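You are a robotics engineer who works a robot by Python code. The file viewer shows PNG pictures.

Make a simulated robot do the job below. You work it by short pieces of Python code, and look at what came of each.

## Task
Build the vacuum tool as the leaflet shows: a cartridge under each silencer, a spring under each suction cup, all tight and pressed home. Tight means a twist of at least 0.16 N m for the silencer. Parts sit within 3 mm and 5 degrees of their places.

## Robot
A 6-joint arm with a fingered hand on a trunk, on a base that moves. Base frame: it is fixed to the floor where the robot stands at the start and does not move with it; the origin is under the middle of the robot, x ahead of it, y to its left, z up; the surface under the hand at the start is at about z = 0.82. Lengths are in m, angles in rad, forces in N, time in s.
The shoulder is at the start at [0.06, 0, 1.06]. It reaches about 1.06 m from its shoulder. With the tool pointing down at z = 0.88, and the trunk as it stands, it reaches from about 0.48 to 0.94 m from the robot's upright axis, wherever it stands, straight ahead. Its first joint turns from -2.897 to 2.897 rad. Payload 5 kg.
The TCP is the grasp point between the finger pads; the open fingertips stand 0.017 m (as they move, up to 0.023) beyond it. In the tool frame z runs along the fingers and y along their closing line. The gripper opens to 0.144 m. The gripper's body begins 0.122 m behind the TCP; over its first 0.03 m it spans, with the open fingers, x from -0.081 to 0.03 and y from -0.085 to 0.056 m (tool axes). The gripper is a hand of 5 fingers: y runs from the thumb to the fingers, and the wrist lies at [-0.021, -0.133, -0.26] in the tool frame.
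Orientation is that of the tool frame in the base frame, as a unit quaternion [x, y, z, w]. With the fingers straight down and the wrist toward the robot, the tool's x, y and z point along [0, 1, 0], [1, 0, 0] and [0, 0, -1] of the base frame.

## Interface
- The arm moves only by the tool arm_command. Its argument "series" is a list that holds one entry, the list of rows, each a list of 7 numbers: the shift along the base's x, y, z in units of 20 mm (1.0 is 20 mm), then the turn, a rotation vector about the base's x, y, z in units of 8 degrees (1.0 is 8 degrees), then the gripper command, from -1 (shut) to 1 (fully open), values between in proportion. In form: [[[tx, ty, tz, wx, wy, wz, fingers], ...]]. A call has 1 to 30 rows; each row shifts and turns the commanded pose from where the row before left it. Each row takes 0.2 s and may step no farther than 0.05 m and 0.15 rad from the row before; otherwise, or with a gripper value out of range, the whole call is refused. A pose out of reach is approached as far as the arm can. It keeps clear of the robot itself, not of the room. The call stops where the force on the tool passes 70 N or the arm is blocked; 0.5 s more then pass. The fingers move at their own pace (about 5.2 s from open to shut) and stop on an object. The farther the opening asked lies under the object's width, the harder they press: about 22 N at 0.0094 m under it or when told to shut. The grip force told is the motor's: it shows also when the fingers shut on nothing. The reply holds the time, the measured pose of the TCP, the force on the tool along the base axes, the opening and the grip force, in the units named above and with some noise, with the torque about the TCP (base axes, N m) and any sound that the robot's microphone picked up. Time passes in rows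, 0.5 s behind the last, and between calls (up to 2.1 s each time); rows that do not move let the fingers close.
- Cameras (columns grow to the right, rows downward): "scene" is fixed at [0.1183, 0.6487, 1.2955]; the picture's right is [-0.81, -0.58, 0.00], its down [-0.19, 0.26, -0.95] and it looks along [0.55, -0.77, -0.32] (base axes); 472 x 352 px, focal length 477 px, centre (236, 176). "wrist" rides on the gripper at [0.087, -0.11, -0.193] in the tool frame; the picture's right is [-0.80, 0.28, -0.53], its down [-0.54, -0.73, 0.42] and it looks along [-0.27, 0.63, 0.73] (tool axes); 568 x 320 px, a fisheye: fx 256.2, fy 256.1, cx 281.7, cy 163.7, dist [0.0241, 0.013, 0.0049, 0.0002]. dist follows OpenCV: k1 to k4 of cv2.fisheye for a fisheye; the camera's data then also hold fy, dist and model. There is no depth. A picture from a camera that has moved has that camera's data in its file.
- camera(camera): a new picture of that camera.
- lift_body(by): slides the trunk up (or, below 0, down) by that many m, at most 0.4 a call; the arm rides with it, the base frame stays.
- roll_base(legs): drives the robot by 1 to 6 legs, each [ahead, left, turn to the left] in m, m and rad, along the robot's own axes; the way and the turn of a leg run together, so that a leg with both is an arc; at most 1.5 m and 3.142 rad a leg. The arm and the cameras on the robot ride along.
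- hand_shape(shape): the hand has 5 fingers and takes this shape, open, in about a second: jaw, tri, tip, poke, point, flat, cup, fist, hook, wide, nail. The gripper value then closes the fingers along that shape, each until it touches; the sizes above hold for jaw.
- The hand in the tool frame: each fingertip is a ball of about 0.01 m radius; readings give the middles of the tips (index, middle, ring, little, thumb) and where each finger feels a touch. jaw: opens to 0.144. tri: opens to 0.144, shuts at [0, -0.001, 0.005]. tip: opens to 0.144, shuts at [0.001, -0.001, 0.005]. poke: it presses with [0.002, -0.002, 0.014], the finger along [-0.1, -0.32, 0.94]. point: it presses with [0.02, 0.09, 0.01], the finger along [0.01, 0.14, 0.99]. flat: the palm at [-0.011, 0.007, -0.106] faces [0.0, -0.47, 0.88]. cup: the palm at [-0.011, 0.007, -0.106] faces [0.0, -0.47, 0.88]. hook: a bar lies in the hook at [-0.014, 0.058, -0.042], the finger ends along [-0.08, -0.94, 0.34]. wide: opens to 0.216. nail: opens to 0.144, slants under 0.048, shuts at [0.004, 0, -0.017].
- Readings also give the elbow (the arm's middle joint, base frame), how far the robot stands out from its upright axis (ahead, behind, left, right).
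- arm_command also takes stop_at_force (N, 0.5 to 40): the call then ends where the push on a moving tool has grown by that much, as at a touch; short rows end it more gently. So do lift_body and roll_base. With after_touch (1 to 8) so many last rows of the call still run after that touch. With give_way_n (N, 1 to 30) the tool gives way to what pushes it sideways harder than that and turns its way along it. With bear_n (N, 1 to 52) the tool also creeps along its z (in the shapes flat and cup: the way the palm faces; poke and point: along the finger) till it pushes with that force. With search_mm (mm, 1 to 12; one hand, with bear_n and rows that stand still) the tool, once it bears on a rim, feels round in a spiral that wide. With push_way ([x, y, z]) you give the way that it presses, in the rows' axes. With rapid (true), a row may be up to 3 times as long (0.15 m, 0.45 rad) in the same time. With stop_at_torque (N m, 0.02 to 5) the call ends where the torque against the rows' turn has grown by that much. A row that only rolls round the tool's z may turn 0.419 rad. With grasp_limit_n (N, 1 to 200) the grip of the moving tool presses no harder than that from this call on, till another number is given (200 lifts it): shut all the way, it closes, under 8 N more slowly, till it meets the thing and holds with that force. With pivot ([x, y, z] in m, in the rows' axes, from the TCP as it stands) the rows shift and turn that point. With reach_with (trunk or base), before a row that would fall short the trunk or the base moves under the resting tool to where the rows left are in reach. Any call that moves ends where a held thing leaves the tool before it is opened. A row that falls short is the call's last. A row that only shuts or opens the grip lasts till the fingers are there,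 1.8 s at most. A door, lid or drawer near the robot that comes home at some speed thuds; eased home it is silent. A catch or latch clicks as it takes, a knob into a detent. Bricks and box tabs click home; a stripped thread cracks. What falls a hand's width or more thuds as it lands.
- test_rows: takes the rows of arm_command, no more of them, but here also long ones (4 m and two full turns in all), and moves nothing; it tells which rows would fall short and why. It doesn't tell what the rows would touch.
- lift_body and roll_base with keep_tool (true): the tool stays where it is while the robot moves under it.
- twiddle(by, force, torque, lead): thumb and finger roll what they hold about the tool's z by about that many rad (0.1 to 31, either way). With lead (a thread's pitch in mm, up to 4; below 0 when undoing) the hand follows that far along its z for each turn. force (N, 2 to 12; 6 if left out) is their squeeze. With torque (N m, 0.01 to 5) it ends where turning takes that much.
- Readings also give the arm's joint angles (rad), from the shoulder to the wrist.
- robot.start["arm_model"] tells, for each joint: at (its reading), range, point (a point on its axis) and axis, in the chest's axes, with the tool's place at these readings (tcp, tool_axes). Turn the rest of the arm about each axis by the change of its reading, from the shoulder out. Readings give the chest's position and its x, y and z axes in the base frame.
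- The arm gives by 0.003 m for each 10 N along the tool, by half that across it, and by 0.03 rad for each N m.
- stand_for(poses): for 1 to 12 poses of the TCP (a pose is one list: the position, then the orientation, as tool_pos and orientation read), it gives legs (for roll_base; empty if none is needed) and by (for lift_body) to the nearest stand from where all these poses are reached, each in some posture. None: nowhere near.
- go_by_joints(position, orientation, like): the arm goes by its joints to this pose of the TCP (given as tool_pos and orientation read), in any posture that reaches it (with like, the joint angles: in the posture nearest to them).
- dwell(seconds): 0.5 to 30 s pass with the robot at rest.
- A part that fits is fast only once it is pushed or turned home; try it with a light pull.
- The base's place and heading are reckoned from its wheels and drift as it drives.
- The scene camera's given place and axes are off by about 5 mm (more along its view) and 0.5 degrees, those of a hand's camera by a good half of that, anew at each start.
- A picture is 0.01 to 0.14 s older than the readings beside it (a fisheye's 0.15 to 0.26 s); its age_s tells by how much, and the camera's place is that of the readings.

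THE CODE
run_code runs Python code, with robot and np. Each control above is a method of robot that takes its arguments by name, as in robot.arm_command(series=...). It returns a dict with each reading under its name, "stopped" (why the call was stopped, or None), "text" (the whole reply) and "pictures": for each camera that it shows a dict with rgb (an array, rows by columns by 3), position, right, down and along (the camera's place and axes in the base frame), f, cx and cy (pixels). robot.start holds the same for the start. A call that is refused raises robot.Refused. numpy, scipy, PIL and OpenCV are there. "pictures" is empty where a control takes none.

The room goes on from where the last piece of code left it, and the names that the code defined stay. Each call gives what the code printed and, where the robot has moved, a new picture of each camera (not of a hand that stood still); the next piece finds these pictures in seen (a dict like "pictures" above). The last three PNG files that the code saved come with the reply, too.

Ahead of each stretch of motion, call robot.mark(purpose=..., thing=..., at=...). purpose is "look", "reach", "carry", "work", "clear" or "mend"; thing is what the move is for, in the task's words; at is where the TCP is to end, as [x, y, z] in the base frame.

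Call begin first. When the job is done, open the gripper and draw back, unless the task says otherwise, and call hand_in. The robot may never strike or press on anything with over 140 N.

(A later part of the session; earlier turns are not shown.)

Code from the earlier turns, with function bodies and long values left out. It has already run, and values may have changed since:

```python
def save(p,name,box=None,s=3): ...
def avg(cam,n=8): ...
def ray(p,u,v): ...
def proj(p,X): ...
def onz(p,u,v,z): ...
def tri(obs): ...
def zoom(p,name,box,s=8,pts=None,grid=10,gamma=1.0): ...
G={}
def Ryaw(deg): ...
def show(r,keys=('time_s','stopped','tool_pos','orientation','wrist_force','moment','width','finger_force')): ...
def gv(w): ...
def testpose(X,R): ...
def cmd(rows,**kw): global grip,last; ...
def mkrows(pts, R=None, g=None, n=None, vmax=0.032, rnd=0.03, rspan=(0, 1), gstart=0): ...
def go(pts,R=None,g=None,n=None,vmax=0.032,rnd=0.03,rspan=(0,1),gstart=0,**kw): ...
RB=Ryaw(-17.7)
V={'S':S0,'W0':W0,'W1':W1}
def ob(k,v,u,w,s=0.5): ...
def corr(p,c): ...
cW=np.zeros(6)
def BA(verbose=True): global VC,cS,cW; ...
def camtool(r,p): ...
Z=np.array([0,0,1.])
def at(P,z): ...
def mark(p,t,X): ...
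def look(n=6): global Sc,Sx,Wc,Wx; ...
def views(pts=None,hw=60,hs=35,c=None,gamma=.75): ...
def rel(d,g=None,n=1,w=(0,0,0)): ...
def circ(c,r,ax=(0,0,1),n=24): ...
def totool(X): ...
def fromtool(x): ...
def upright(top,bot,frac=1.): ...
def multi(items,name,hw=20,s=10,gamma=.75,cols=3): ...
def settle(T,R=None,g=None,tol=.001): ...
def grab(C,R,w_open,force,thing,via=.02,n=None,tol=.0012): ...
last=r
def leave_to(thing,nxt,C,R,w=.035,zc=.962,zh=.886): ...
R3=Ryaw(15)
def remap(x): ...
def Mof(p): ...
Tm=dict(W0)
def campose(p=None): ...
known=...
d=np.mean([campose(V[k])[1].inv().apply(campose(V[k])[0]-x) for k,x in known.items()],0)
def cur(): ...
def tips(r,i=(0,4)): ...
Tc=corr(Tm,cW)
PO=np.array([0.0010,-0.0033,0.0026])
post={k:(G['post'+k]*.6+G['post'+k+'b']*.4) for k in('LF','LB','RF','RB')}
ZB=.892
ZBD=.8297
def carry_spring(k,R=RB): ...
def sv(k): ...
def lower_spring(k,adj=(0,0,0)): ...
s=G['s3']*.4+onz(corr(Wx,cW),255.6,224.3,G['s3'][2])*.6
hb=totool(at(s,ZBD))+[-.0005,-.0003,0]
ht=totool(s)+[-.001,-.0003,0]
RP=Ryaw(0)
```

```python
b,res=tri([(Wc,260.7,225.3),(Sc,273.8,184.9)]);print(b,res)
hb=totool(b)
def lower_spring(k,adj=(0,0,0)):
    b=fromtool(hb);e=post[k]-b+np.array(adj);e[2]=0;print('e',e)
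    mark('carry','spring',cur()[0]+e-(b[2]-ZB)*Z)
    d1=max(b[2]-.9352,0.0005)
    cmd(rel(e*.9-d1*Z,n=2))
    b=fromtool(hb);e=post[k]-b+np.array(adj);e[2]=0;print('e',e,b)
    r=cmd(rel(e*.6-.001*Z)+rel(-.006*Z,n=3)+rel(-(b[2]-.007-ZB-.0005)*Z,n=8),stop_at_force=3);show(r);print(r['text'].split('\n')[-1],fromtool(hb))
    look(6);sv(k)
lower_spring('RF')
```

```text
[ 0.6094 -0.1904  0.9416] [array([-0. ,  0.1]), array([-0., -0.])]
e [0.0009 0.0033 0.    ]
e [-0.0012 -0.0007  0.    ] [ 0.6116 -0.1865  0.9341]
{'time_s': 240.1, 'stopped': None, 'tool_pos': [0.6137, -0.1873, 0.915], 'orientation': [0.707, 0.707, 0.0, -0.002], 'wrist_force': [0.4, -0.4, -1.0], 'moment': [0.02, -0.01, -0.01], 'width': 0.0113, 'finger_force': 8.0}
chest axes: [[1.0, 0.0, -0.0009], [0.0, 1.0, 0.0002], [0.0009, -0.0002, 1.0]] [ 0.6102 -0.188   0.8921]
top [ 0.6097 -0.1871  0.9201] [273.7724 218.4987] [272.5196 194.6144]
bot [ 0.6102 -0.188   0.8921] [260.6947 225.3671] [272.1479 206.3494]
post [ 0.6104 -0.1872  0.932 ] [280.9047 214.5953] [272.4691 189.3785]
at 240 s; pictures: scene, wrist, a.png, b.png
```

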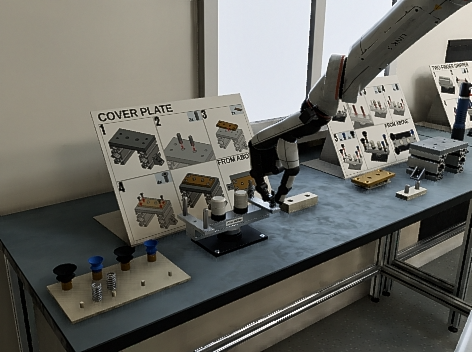

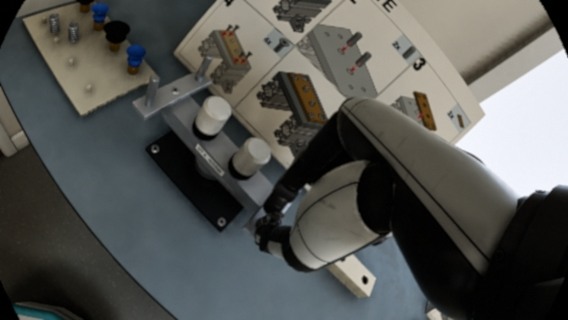

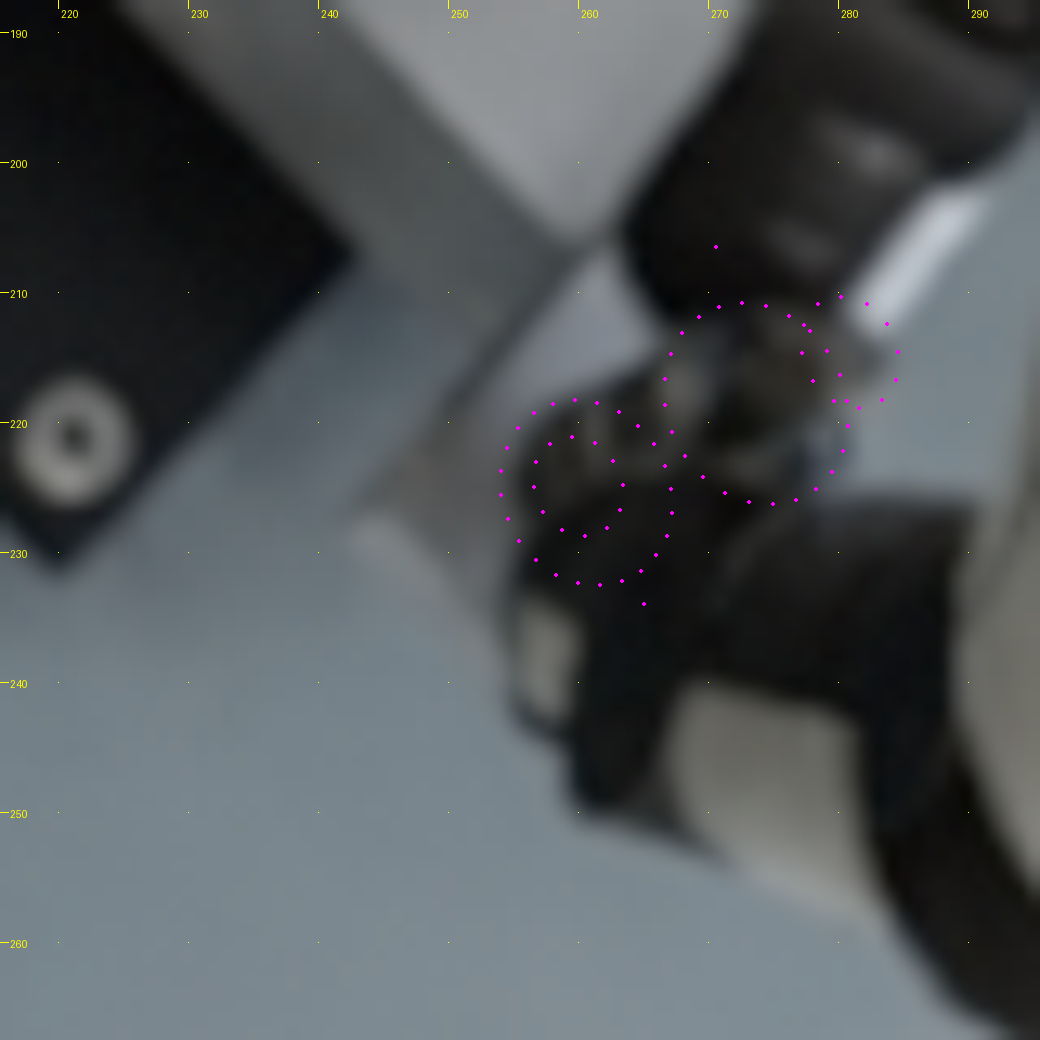

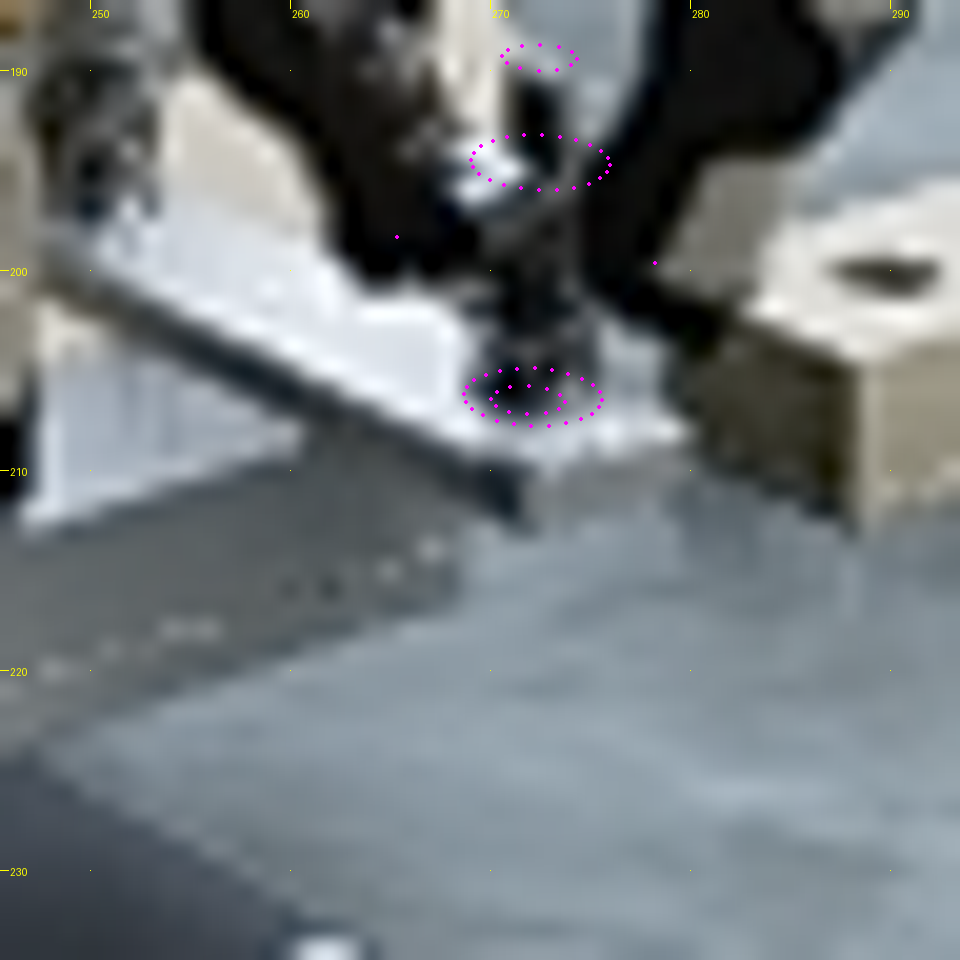

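```python
R4=Ryaw(-20)
leave_to('spring','spring',G['s1'],R4)
views(np.vstack([circ(G[k],.0075) for k in('s2','s1')]+[circ(at(G[k],ZBD),.0075) for k in('s2','s1')]),hw=50,hs=35,c=G['s1'])
print(proj(Wc,G['s1']),proj(Wc,G['s2']))
zoom(Sc,'c.png',(170,160,290,250),9)
```

```text
{'time_s': 247.6, 'stopped': None, 'tool_pos': [0.7187, 0.2085, 0.8864], 'orientation': [0.818, 0.575, 0.001, 0.004], 'wrist_force': [0.0, -0.3, 1.5], 'moment': [0.04, -0.04, 0.02], 'width': 0.0336, 'finger_force': 0.1}
[[-0.0006, 0.0281, 0.0067], [-0.0124, -0.006, -0.0669], [-0.0359, -0.0106, -0.0788], [-0.0513, -0.0128, -0.0877], [0.0001, -0.0291, 0.0043]] [-0.419, 0.527, 0.0, 1.644, -0.988, 0.726, 1.159]
[257.7972 226.6908] [287.7087 225.7269]
at 248 s; pictures: scene, wrist, a.png, b.png, c.png
```

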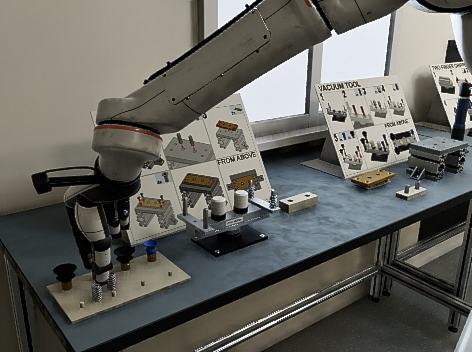

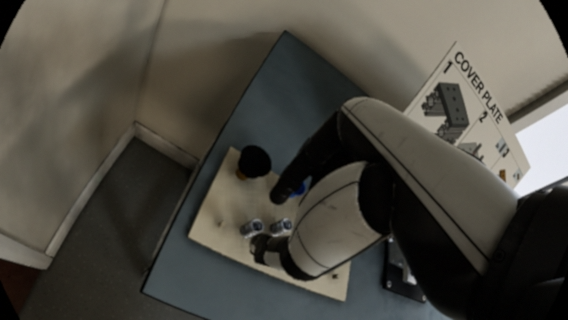

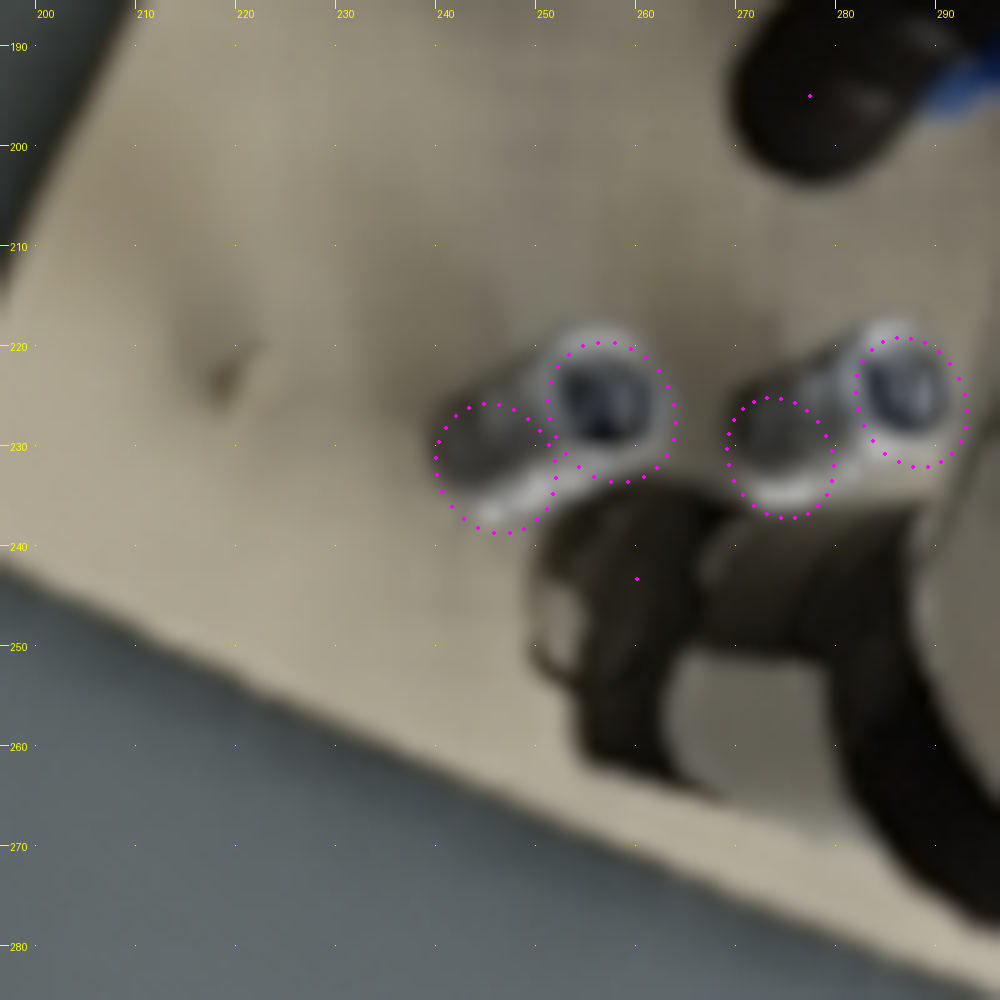

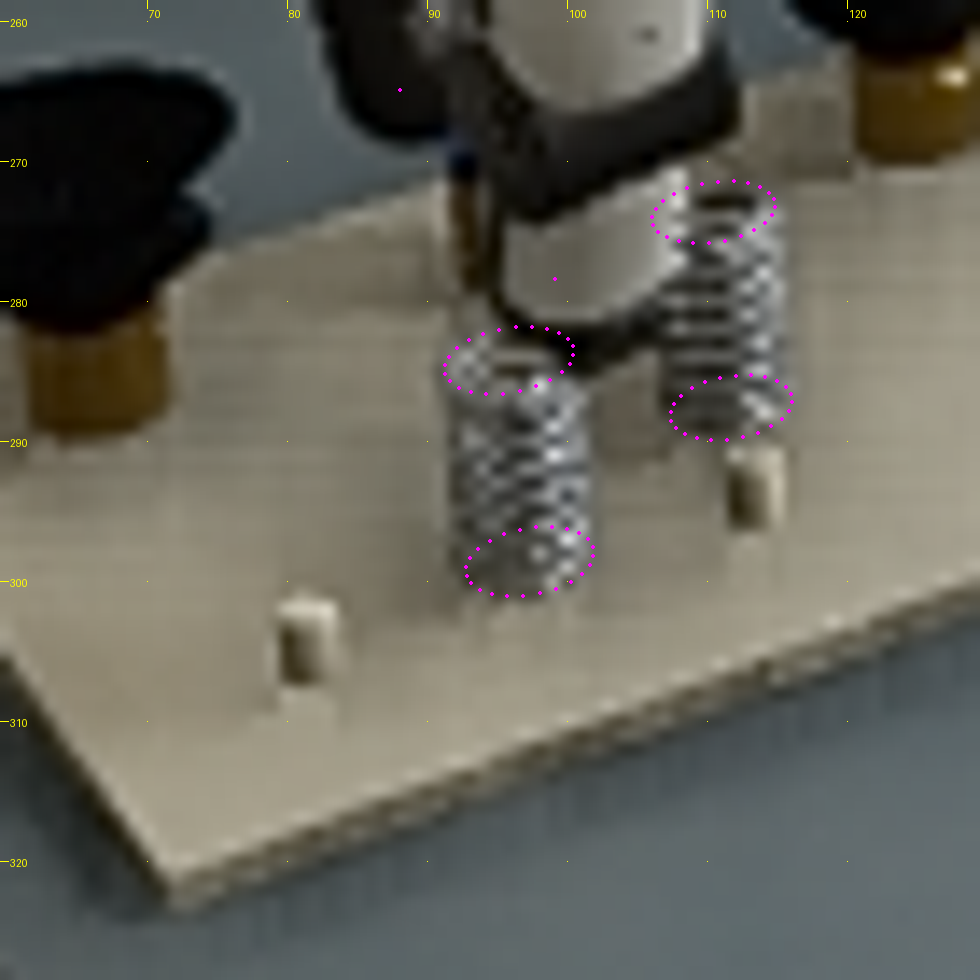

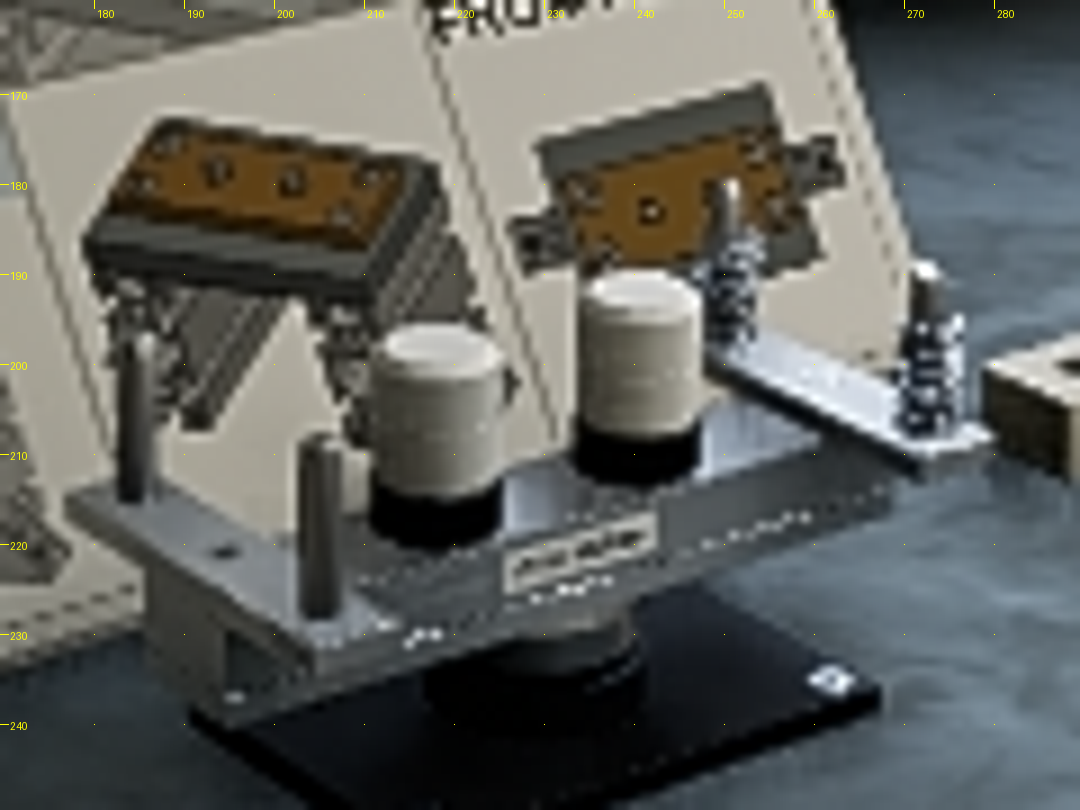

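```python
s=G['s1']*.4+onz(Wc,257,225.2,G['s1'][2])*.6;print(s)
ok=grab(at(s,.8510),R4,.035,8,'spring',via=.02,n=5,tol=.0008)
look();views(np.vstack([circ(s,.0075),circ(at(s,ZBD),.0075)]),hw=40,hs=25)
```

```text
[0.7161 0.2096 0.8578]
{'time_s': 248.9, 'stopped': None, 'tool_pos': [0.719, 0.2057, 0.8536], 'orientation': [0.819, 0.574, -0.001, -0.002], 'wrist_force': [0.8, 0.3, 0.9], 'moment': [0.01, 0.02, -0.04], 'width': 0.0336, 'finger_force': 0.1}
err [-0.0004 -0.0001 -0.0006] tips [-0.0006  0.0281  0.0067] [ 0.0001 -0.0291  0.0043]
{'time_s': 250.6, 'stopped': None, 'tool_pos': [0.7191, 0.2058, 0.8539], 'orientation': [0.818, 0.575, 0.0, -0.001], 'wrist_force': [-0.1, 0.4, 1.5], 'moment': [-0.02, 0.04, 0.02], 'width': 0.0106, 'finger_force': 7.9}
[0.0004, 0.0134, 0.0058] [0.0005, -0.0178, 0.0042] [[0.001, 0.0069, 0.0061], None, None, None, [0.0022, -0.009, 0.0043]] obj in tool [ 0.0007 -0.0037  0.0036]
at 251 s; pictures: scene, wrist, a.png, b.png
```

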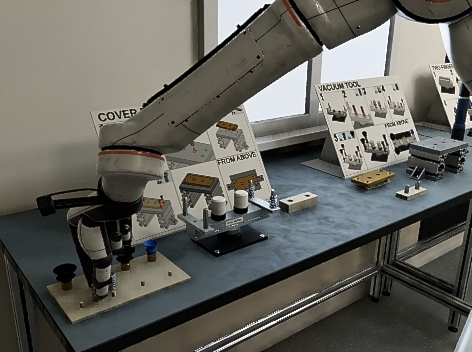

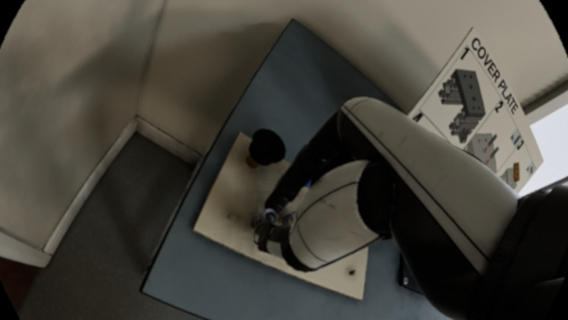

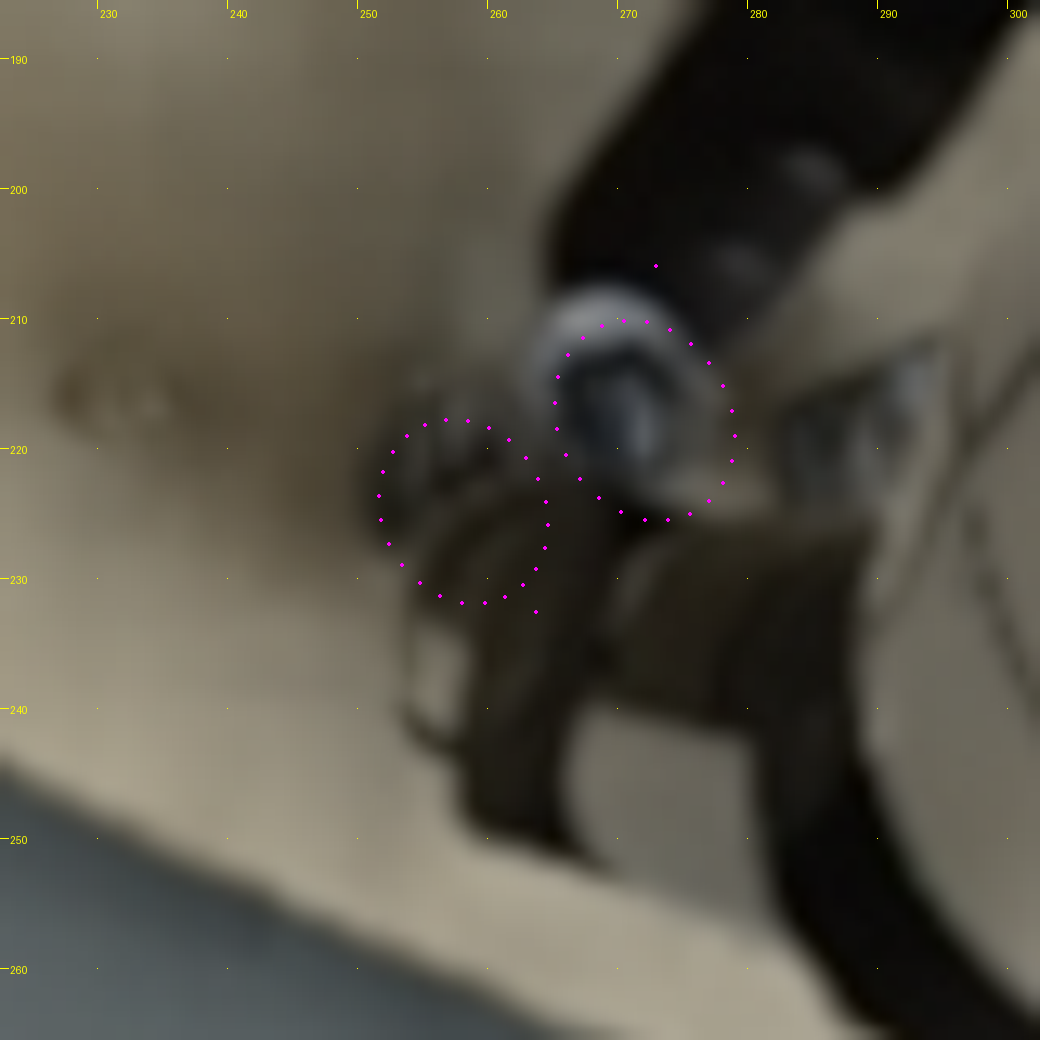

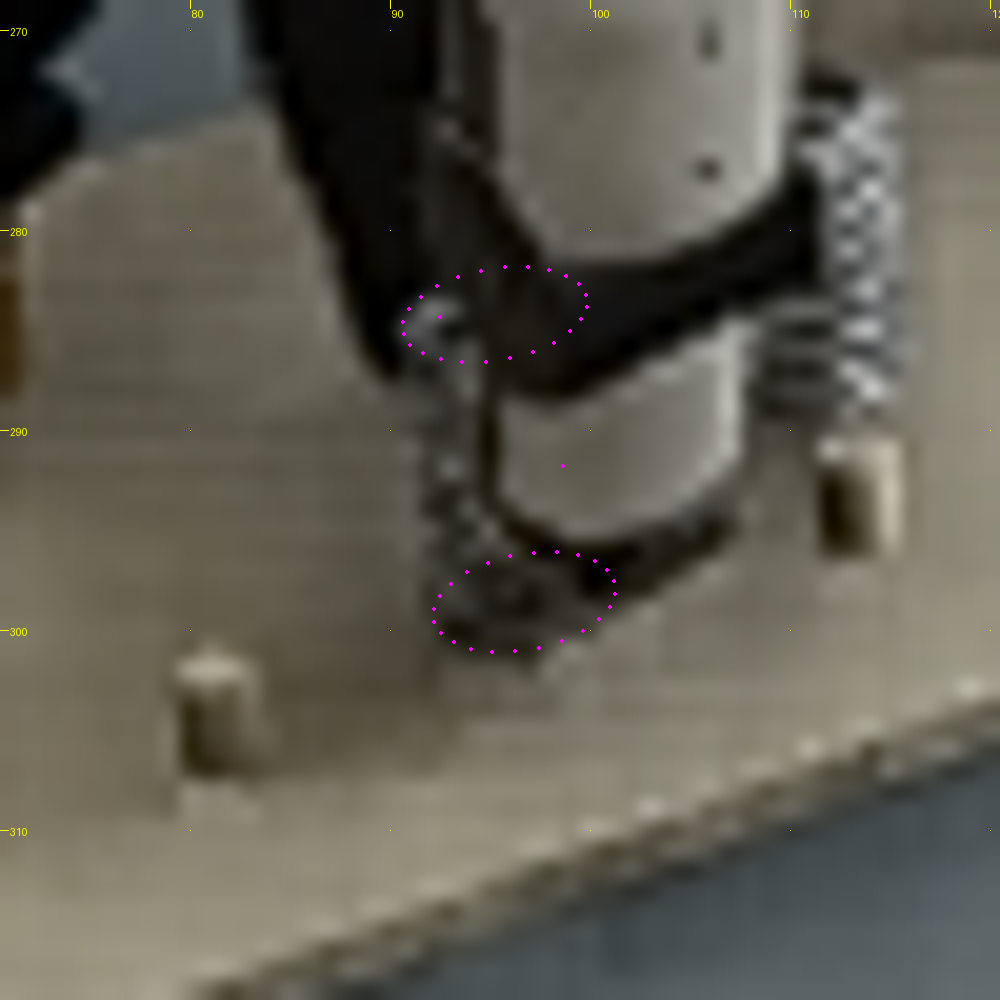

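```python
hb=totool(onz(Wc,257,223.3,ZBD));ht=totool(onz(Wc,270,215.5,s[2]));print(hb,ht)
carry_spring('LB',Ryaw(-5))
```

```text
[ 0.0025 -0.0028  0.0249] [ 0.0036 -0.0027 -0.0032]
{'time_s': 254.8, 'stopped': None, 'tool_pos': [0.7358, -0.0463, 0.9637], 'orientation': [0.738, 0.675, 0.001, 0.0], 'wrist_force': [-0.3, 0.0, -0.1], 'moment': [0.01, -0.03, -0.01], 'width': 0.0118, 'finger_force': 8.1}
[0.0022, 0.0148, 0.0064] [0.0005, -0.0176, 0.0038] [[0.002, 0.0067, 0.0052], None, None, None, [0.0021, -0.008, 0.0034]] [0.105, 0.354, 0.0, 1.696, -0.103, 0.511, -0.164]
top [ 0.7328 -0.0418  0.9664] [270.  215.5] [184.491 181.298]
bot [ 0.7327 -0.0428  0.9383] [257.  223.3] [185.2408 194.0444]
post [ 0.7342 -0.0414  0.932 ] [253.4533 222.9167] [184.3163 196.9199]
at 255 s; pictures: scene, wrist, a.png, b.png
```

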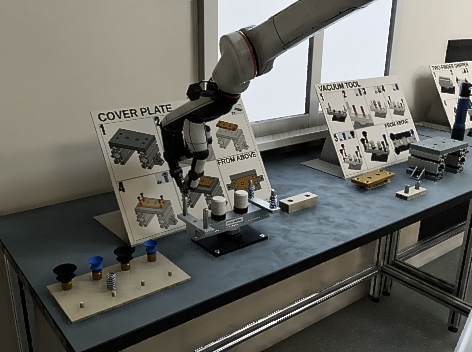

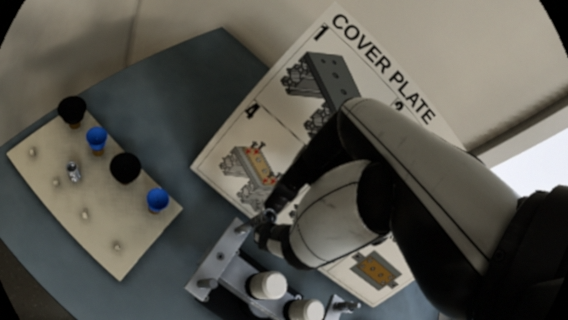

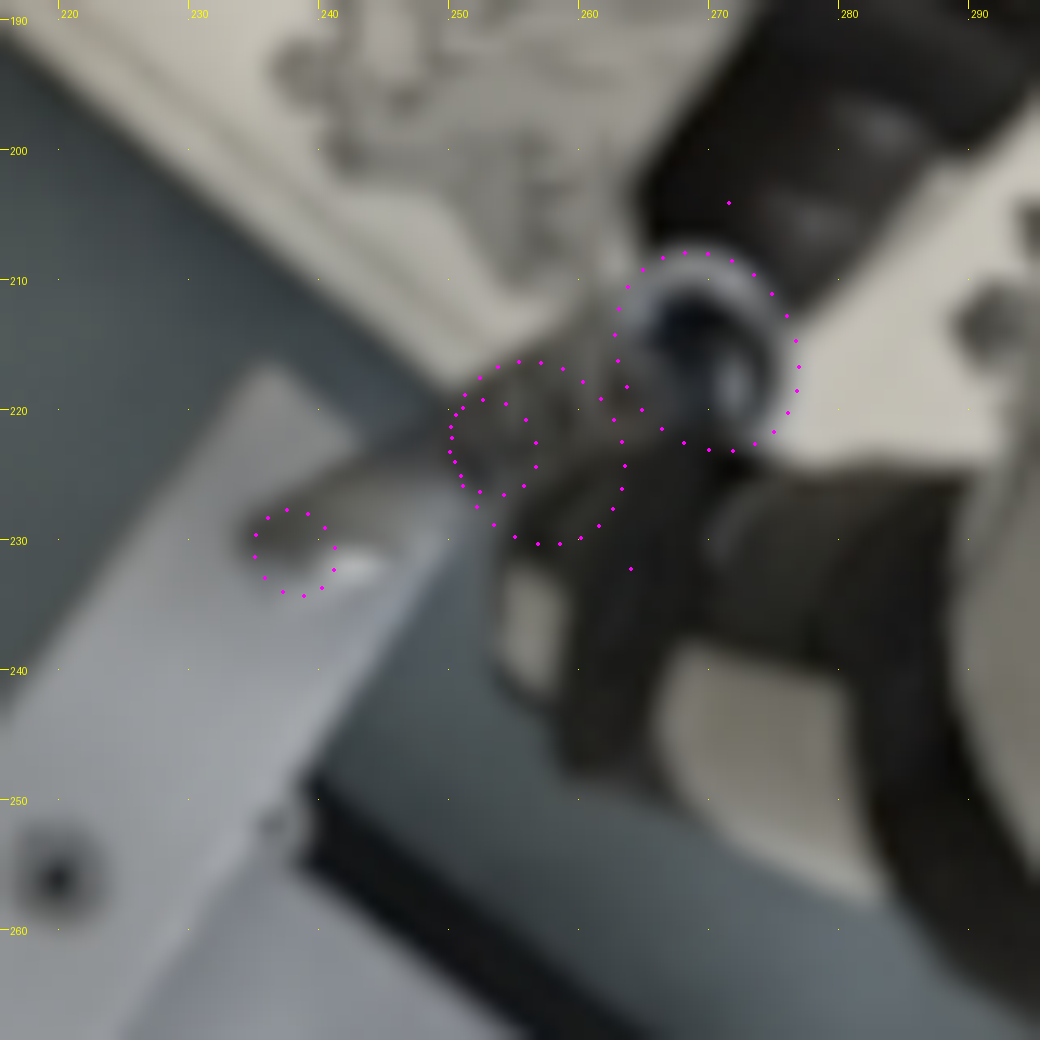

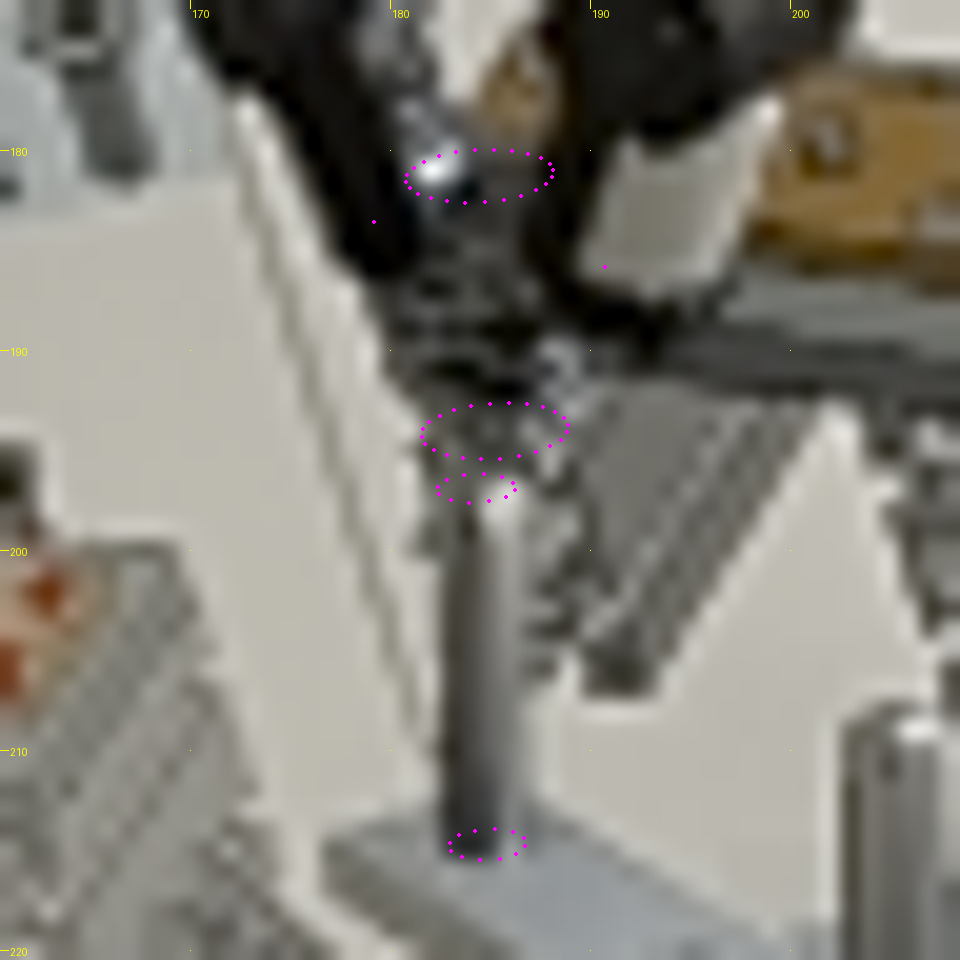

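```python
lower_spring('LB')
```

```text
e [0.0015 0.0014 0.    ]
e [0.0003 0.0003 0.    ] [ 0.7339 -0.0417  0.9363]
{'time_s': 258.5, 'stopped': None, 'tool_pos': [0.7374, -0.0445, 0.9177], 'orientation': [0.738, 0.675, 0.002, 0.0], 'wrist_force': [-0.1, -0.5, 0.6], 'moment': [-0.03, -0.02, 0.03], 'width': 0.0105, 'finger_force': 7.9}
chest axes: [[1.0, 0.0001, -0.0013], [-0.0001, 1.0, -0.0002], [0.0013, 0.0002, 1.0]] [ 0.7334 -0.0425  0.8931]
top [ 0.7336 -0.0415  0.9212] [270.  215.5] [184.7542 201.8167]
bot [ 0.7334 -0.0425  0.8931] [257.  223.3] [185.51  214.176]
post [ 0.7342 -0.0414  0.932 ] [276.029  211.5994] [184.3163 196.9199]
at 259 s; pictures: scene, wrist, a.png, b.png
```

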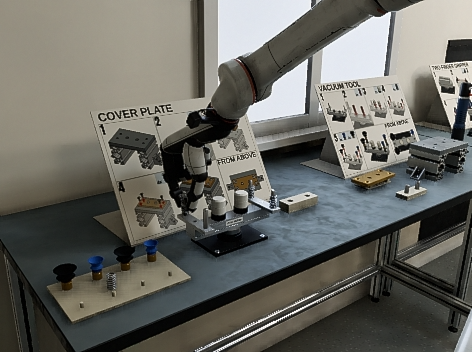

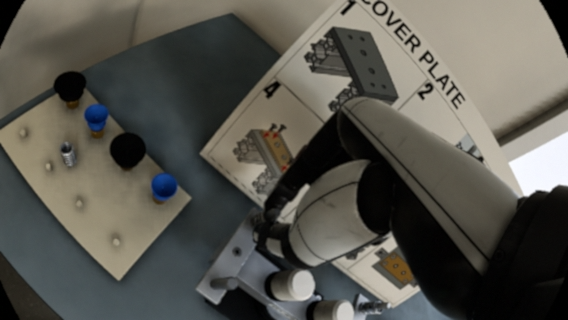

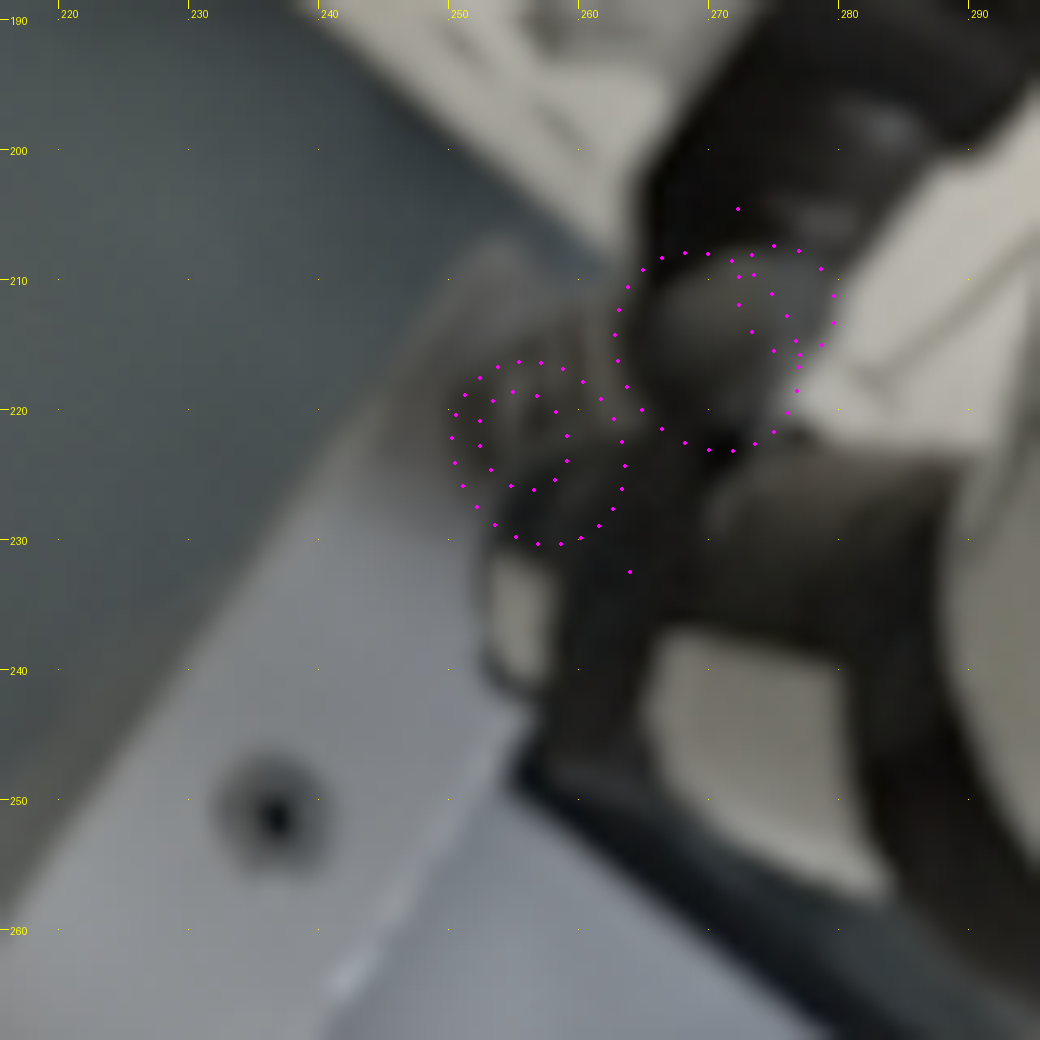

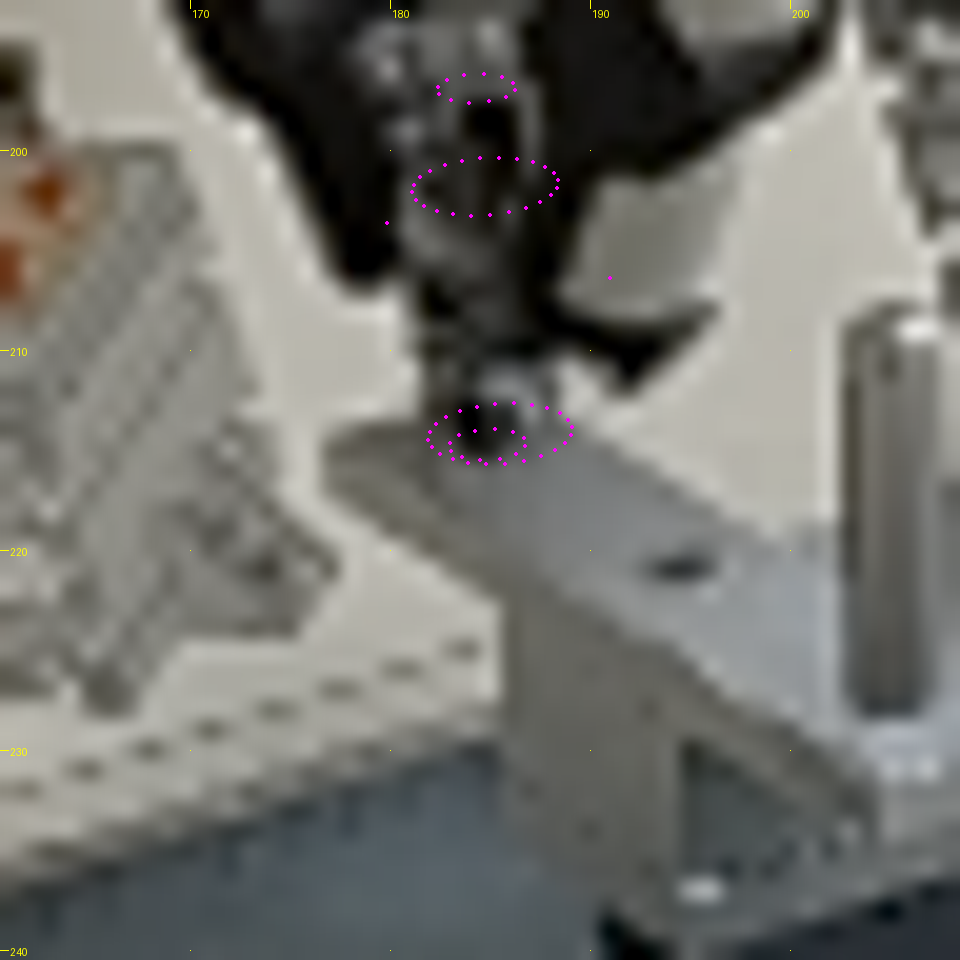

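```python
R5=Ryaw(50)
leave_to('spring','spring',G['s2'],R5)
views(np.vstack([circ(G[k],.0075) for k in('s2',)]+[circ(at(G[k],ZBD),.0075) for k in('s2',)]),hw=50,hs=35,c=G['s2'])
print(proj(Wc,G['s2']))
zoom(Sc,'c.png',(170,160,290,250),9)
```

```text
{'time_s': 264.3, 'stopped': None, 'tool_pos': [0.7272, 0.1734, 0.8847], 'orientation': [0.343, 0.939, -0.001, 0.0], 'wrist_force': [0.4, -0.1, 0.4], 'moment': [-0.01, 0.03, 0.02], 'width': 0.0332, 'finger_force': 0.0}
[[0.0013, 0.0282, 0.0059], [-0.0118, -0.0059, -0.0676], [-0.035, -0.0094, -0.0785], [-0.0524, -0.0103, -0.0882], [-0.0002, -0.0293, 0.0039]] [-0.096, 0.593, 0.0, 1.538, 0.557, 0.766, -1.504]
[256.108  225.5301]
at 264 s; pictures: scene, wrist, a.png, b.png, c.png
```

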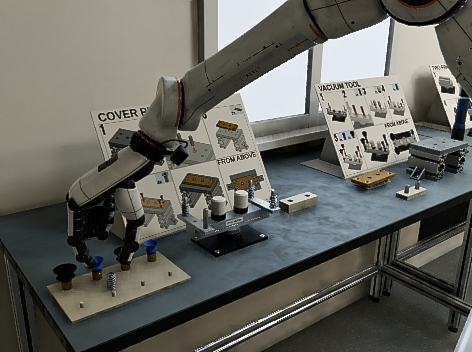

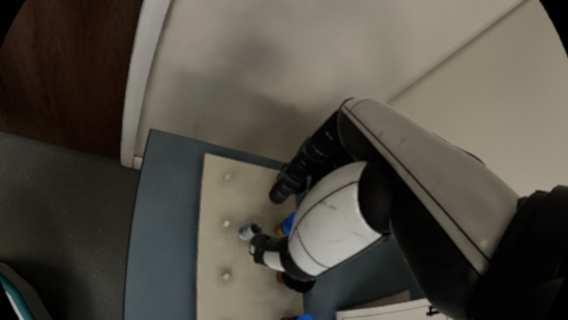

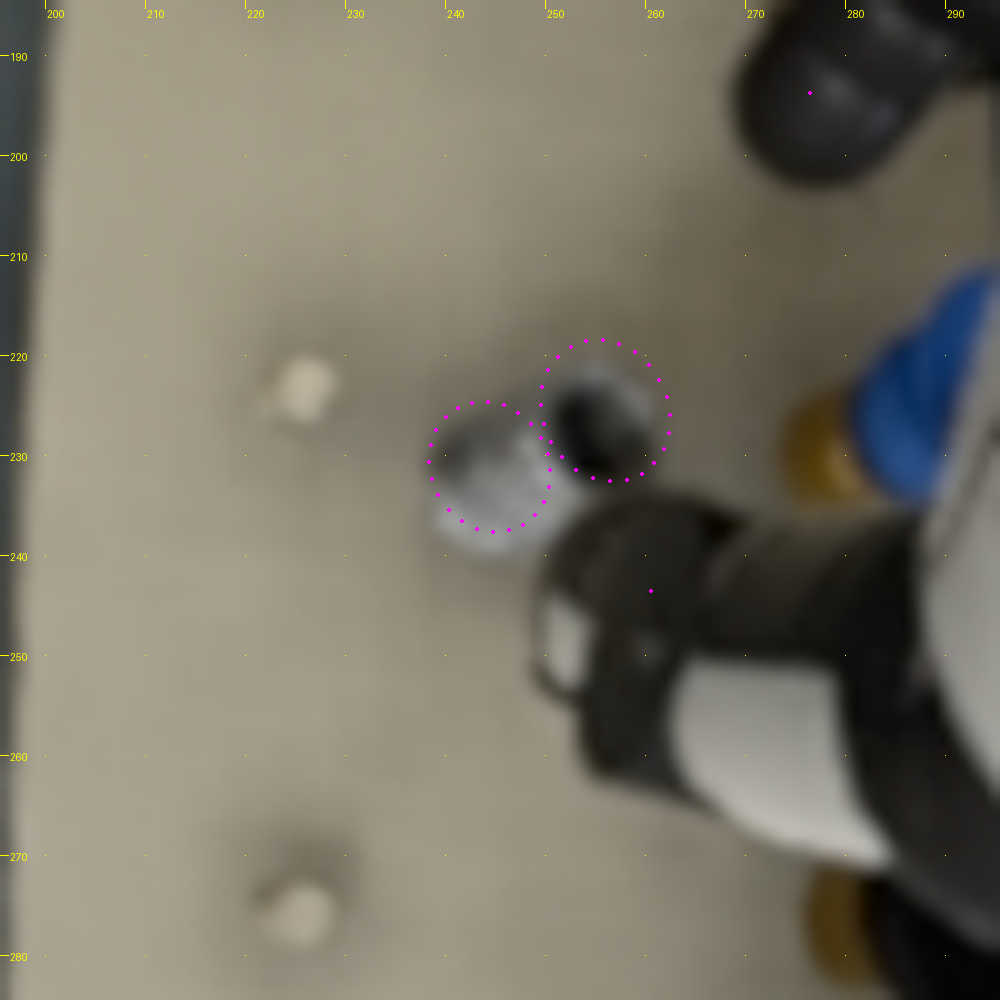

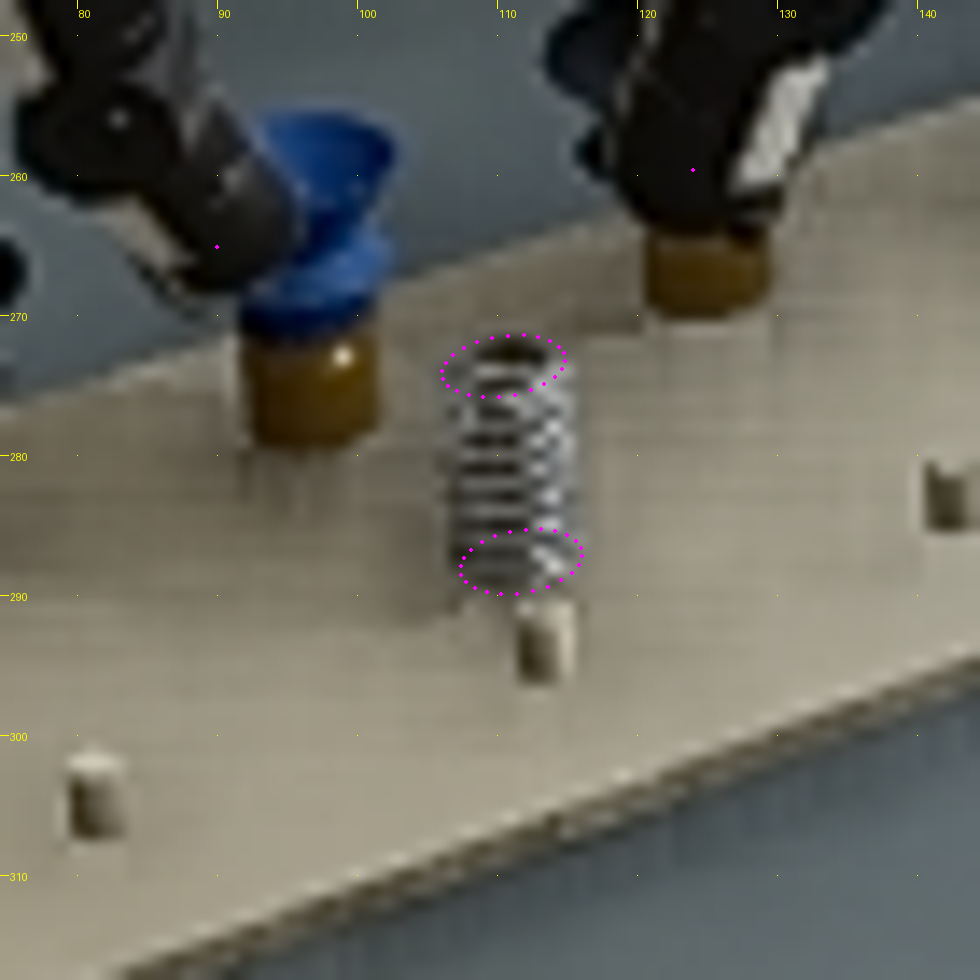

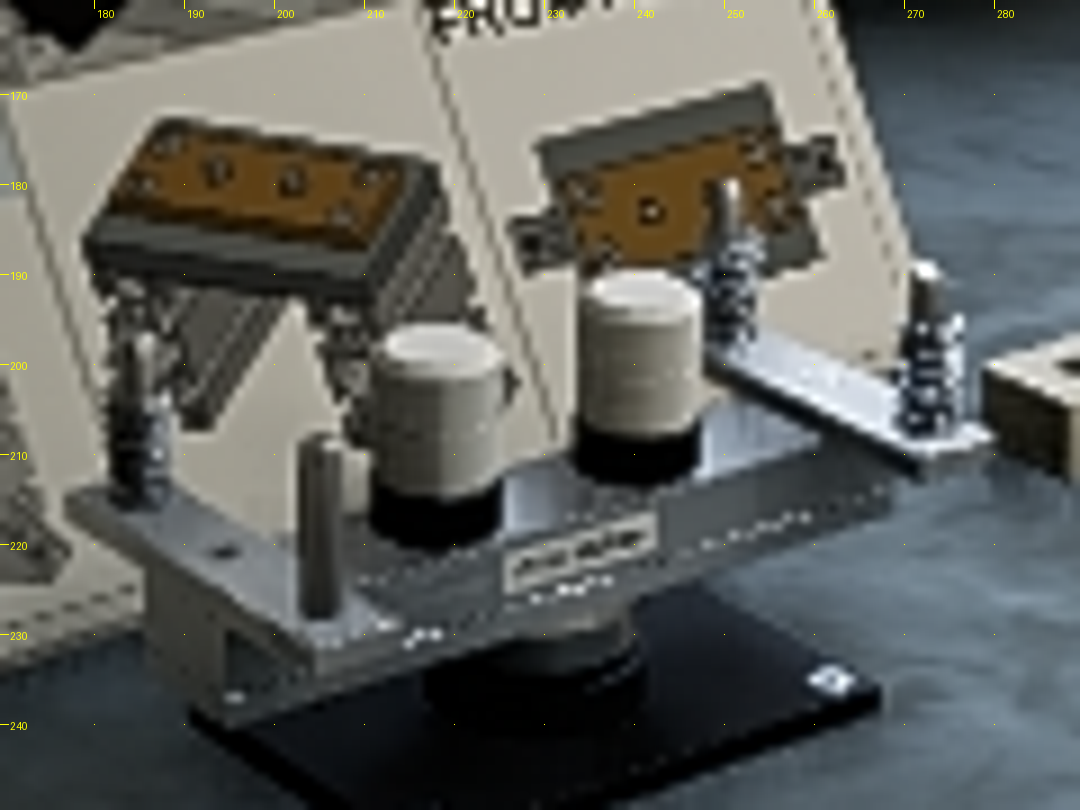

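```python
Sprof=Sc;Pprof=cur();rprof=last;W12=Wx
s=G['s2']*.3+onz(Wc,255.6,227,G['s2'][2])*.7;print(s)
ok=grab(at(s,.8510),R5,.035,8,'spring',via=.02,n=5,tol=.0008)
look();views(np.vstack([circ(s,.0075),circ(at(s,ZBD),.0075)]),hw=40,hs=40)
Sprof2=Sc;Pprof2=cur();rprof2=last
```

```text
[0.7213 0.1706 0.8579]
{'time_s': 265.6, 'stopped': None, 'tool_pos': [0.7252, 0.1716, 0.8546], 'orientation': [0.342, 0.94, 0.005, -0.001], 'wrist_force': [0.0, 0.6, 0.1], 'moment': [0.0, -0.03, -0.01], 'width': 0.0332, 'finger_force': 0.0}
err [-0.0011  0.0016  0.0003] tips [0.0013 0.0282 0.0059] [-0.0002 -0.0293  0.0039]
{'time_s': 267.3, 'stopped': None, 'tool_pos': [0.724, 0.1741, 0.8557], 'orientation': [0.342, 0.94, 0.004, 0.0], 'wrist_force': [0.0, -0.4, -0.3], 'moment': [0.01, -0.01, 0.05], 'width': 0.0101, 'finger_force': 8.3}
[0.0016, 0.0127, 0.006] [-0.0003, -0.0179, 0.0033] [[0.0005, 0.0054, 0.0062], None, None, None, [-0.0008, -0.0097, 0.0044]] obj in tool [-0.     -0.0038  0.0022]
at 267 s; pictures: scene, wrist, a.png, b.png
```

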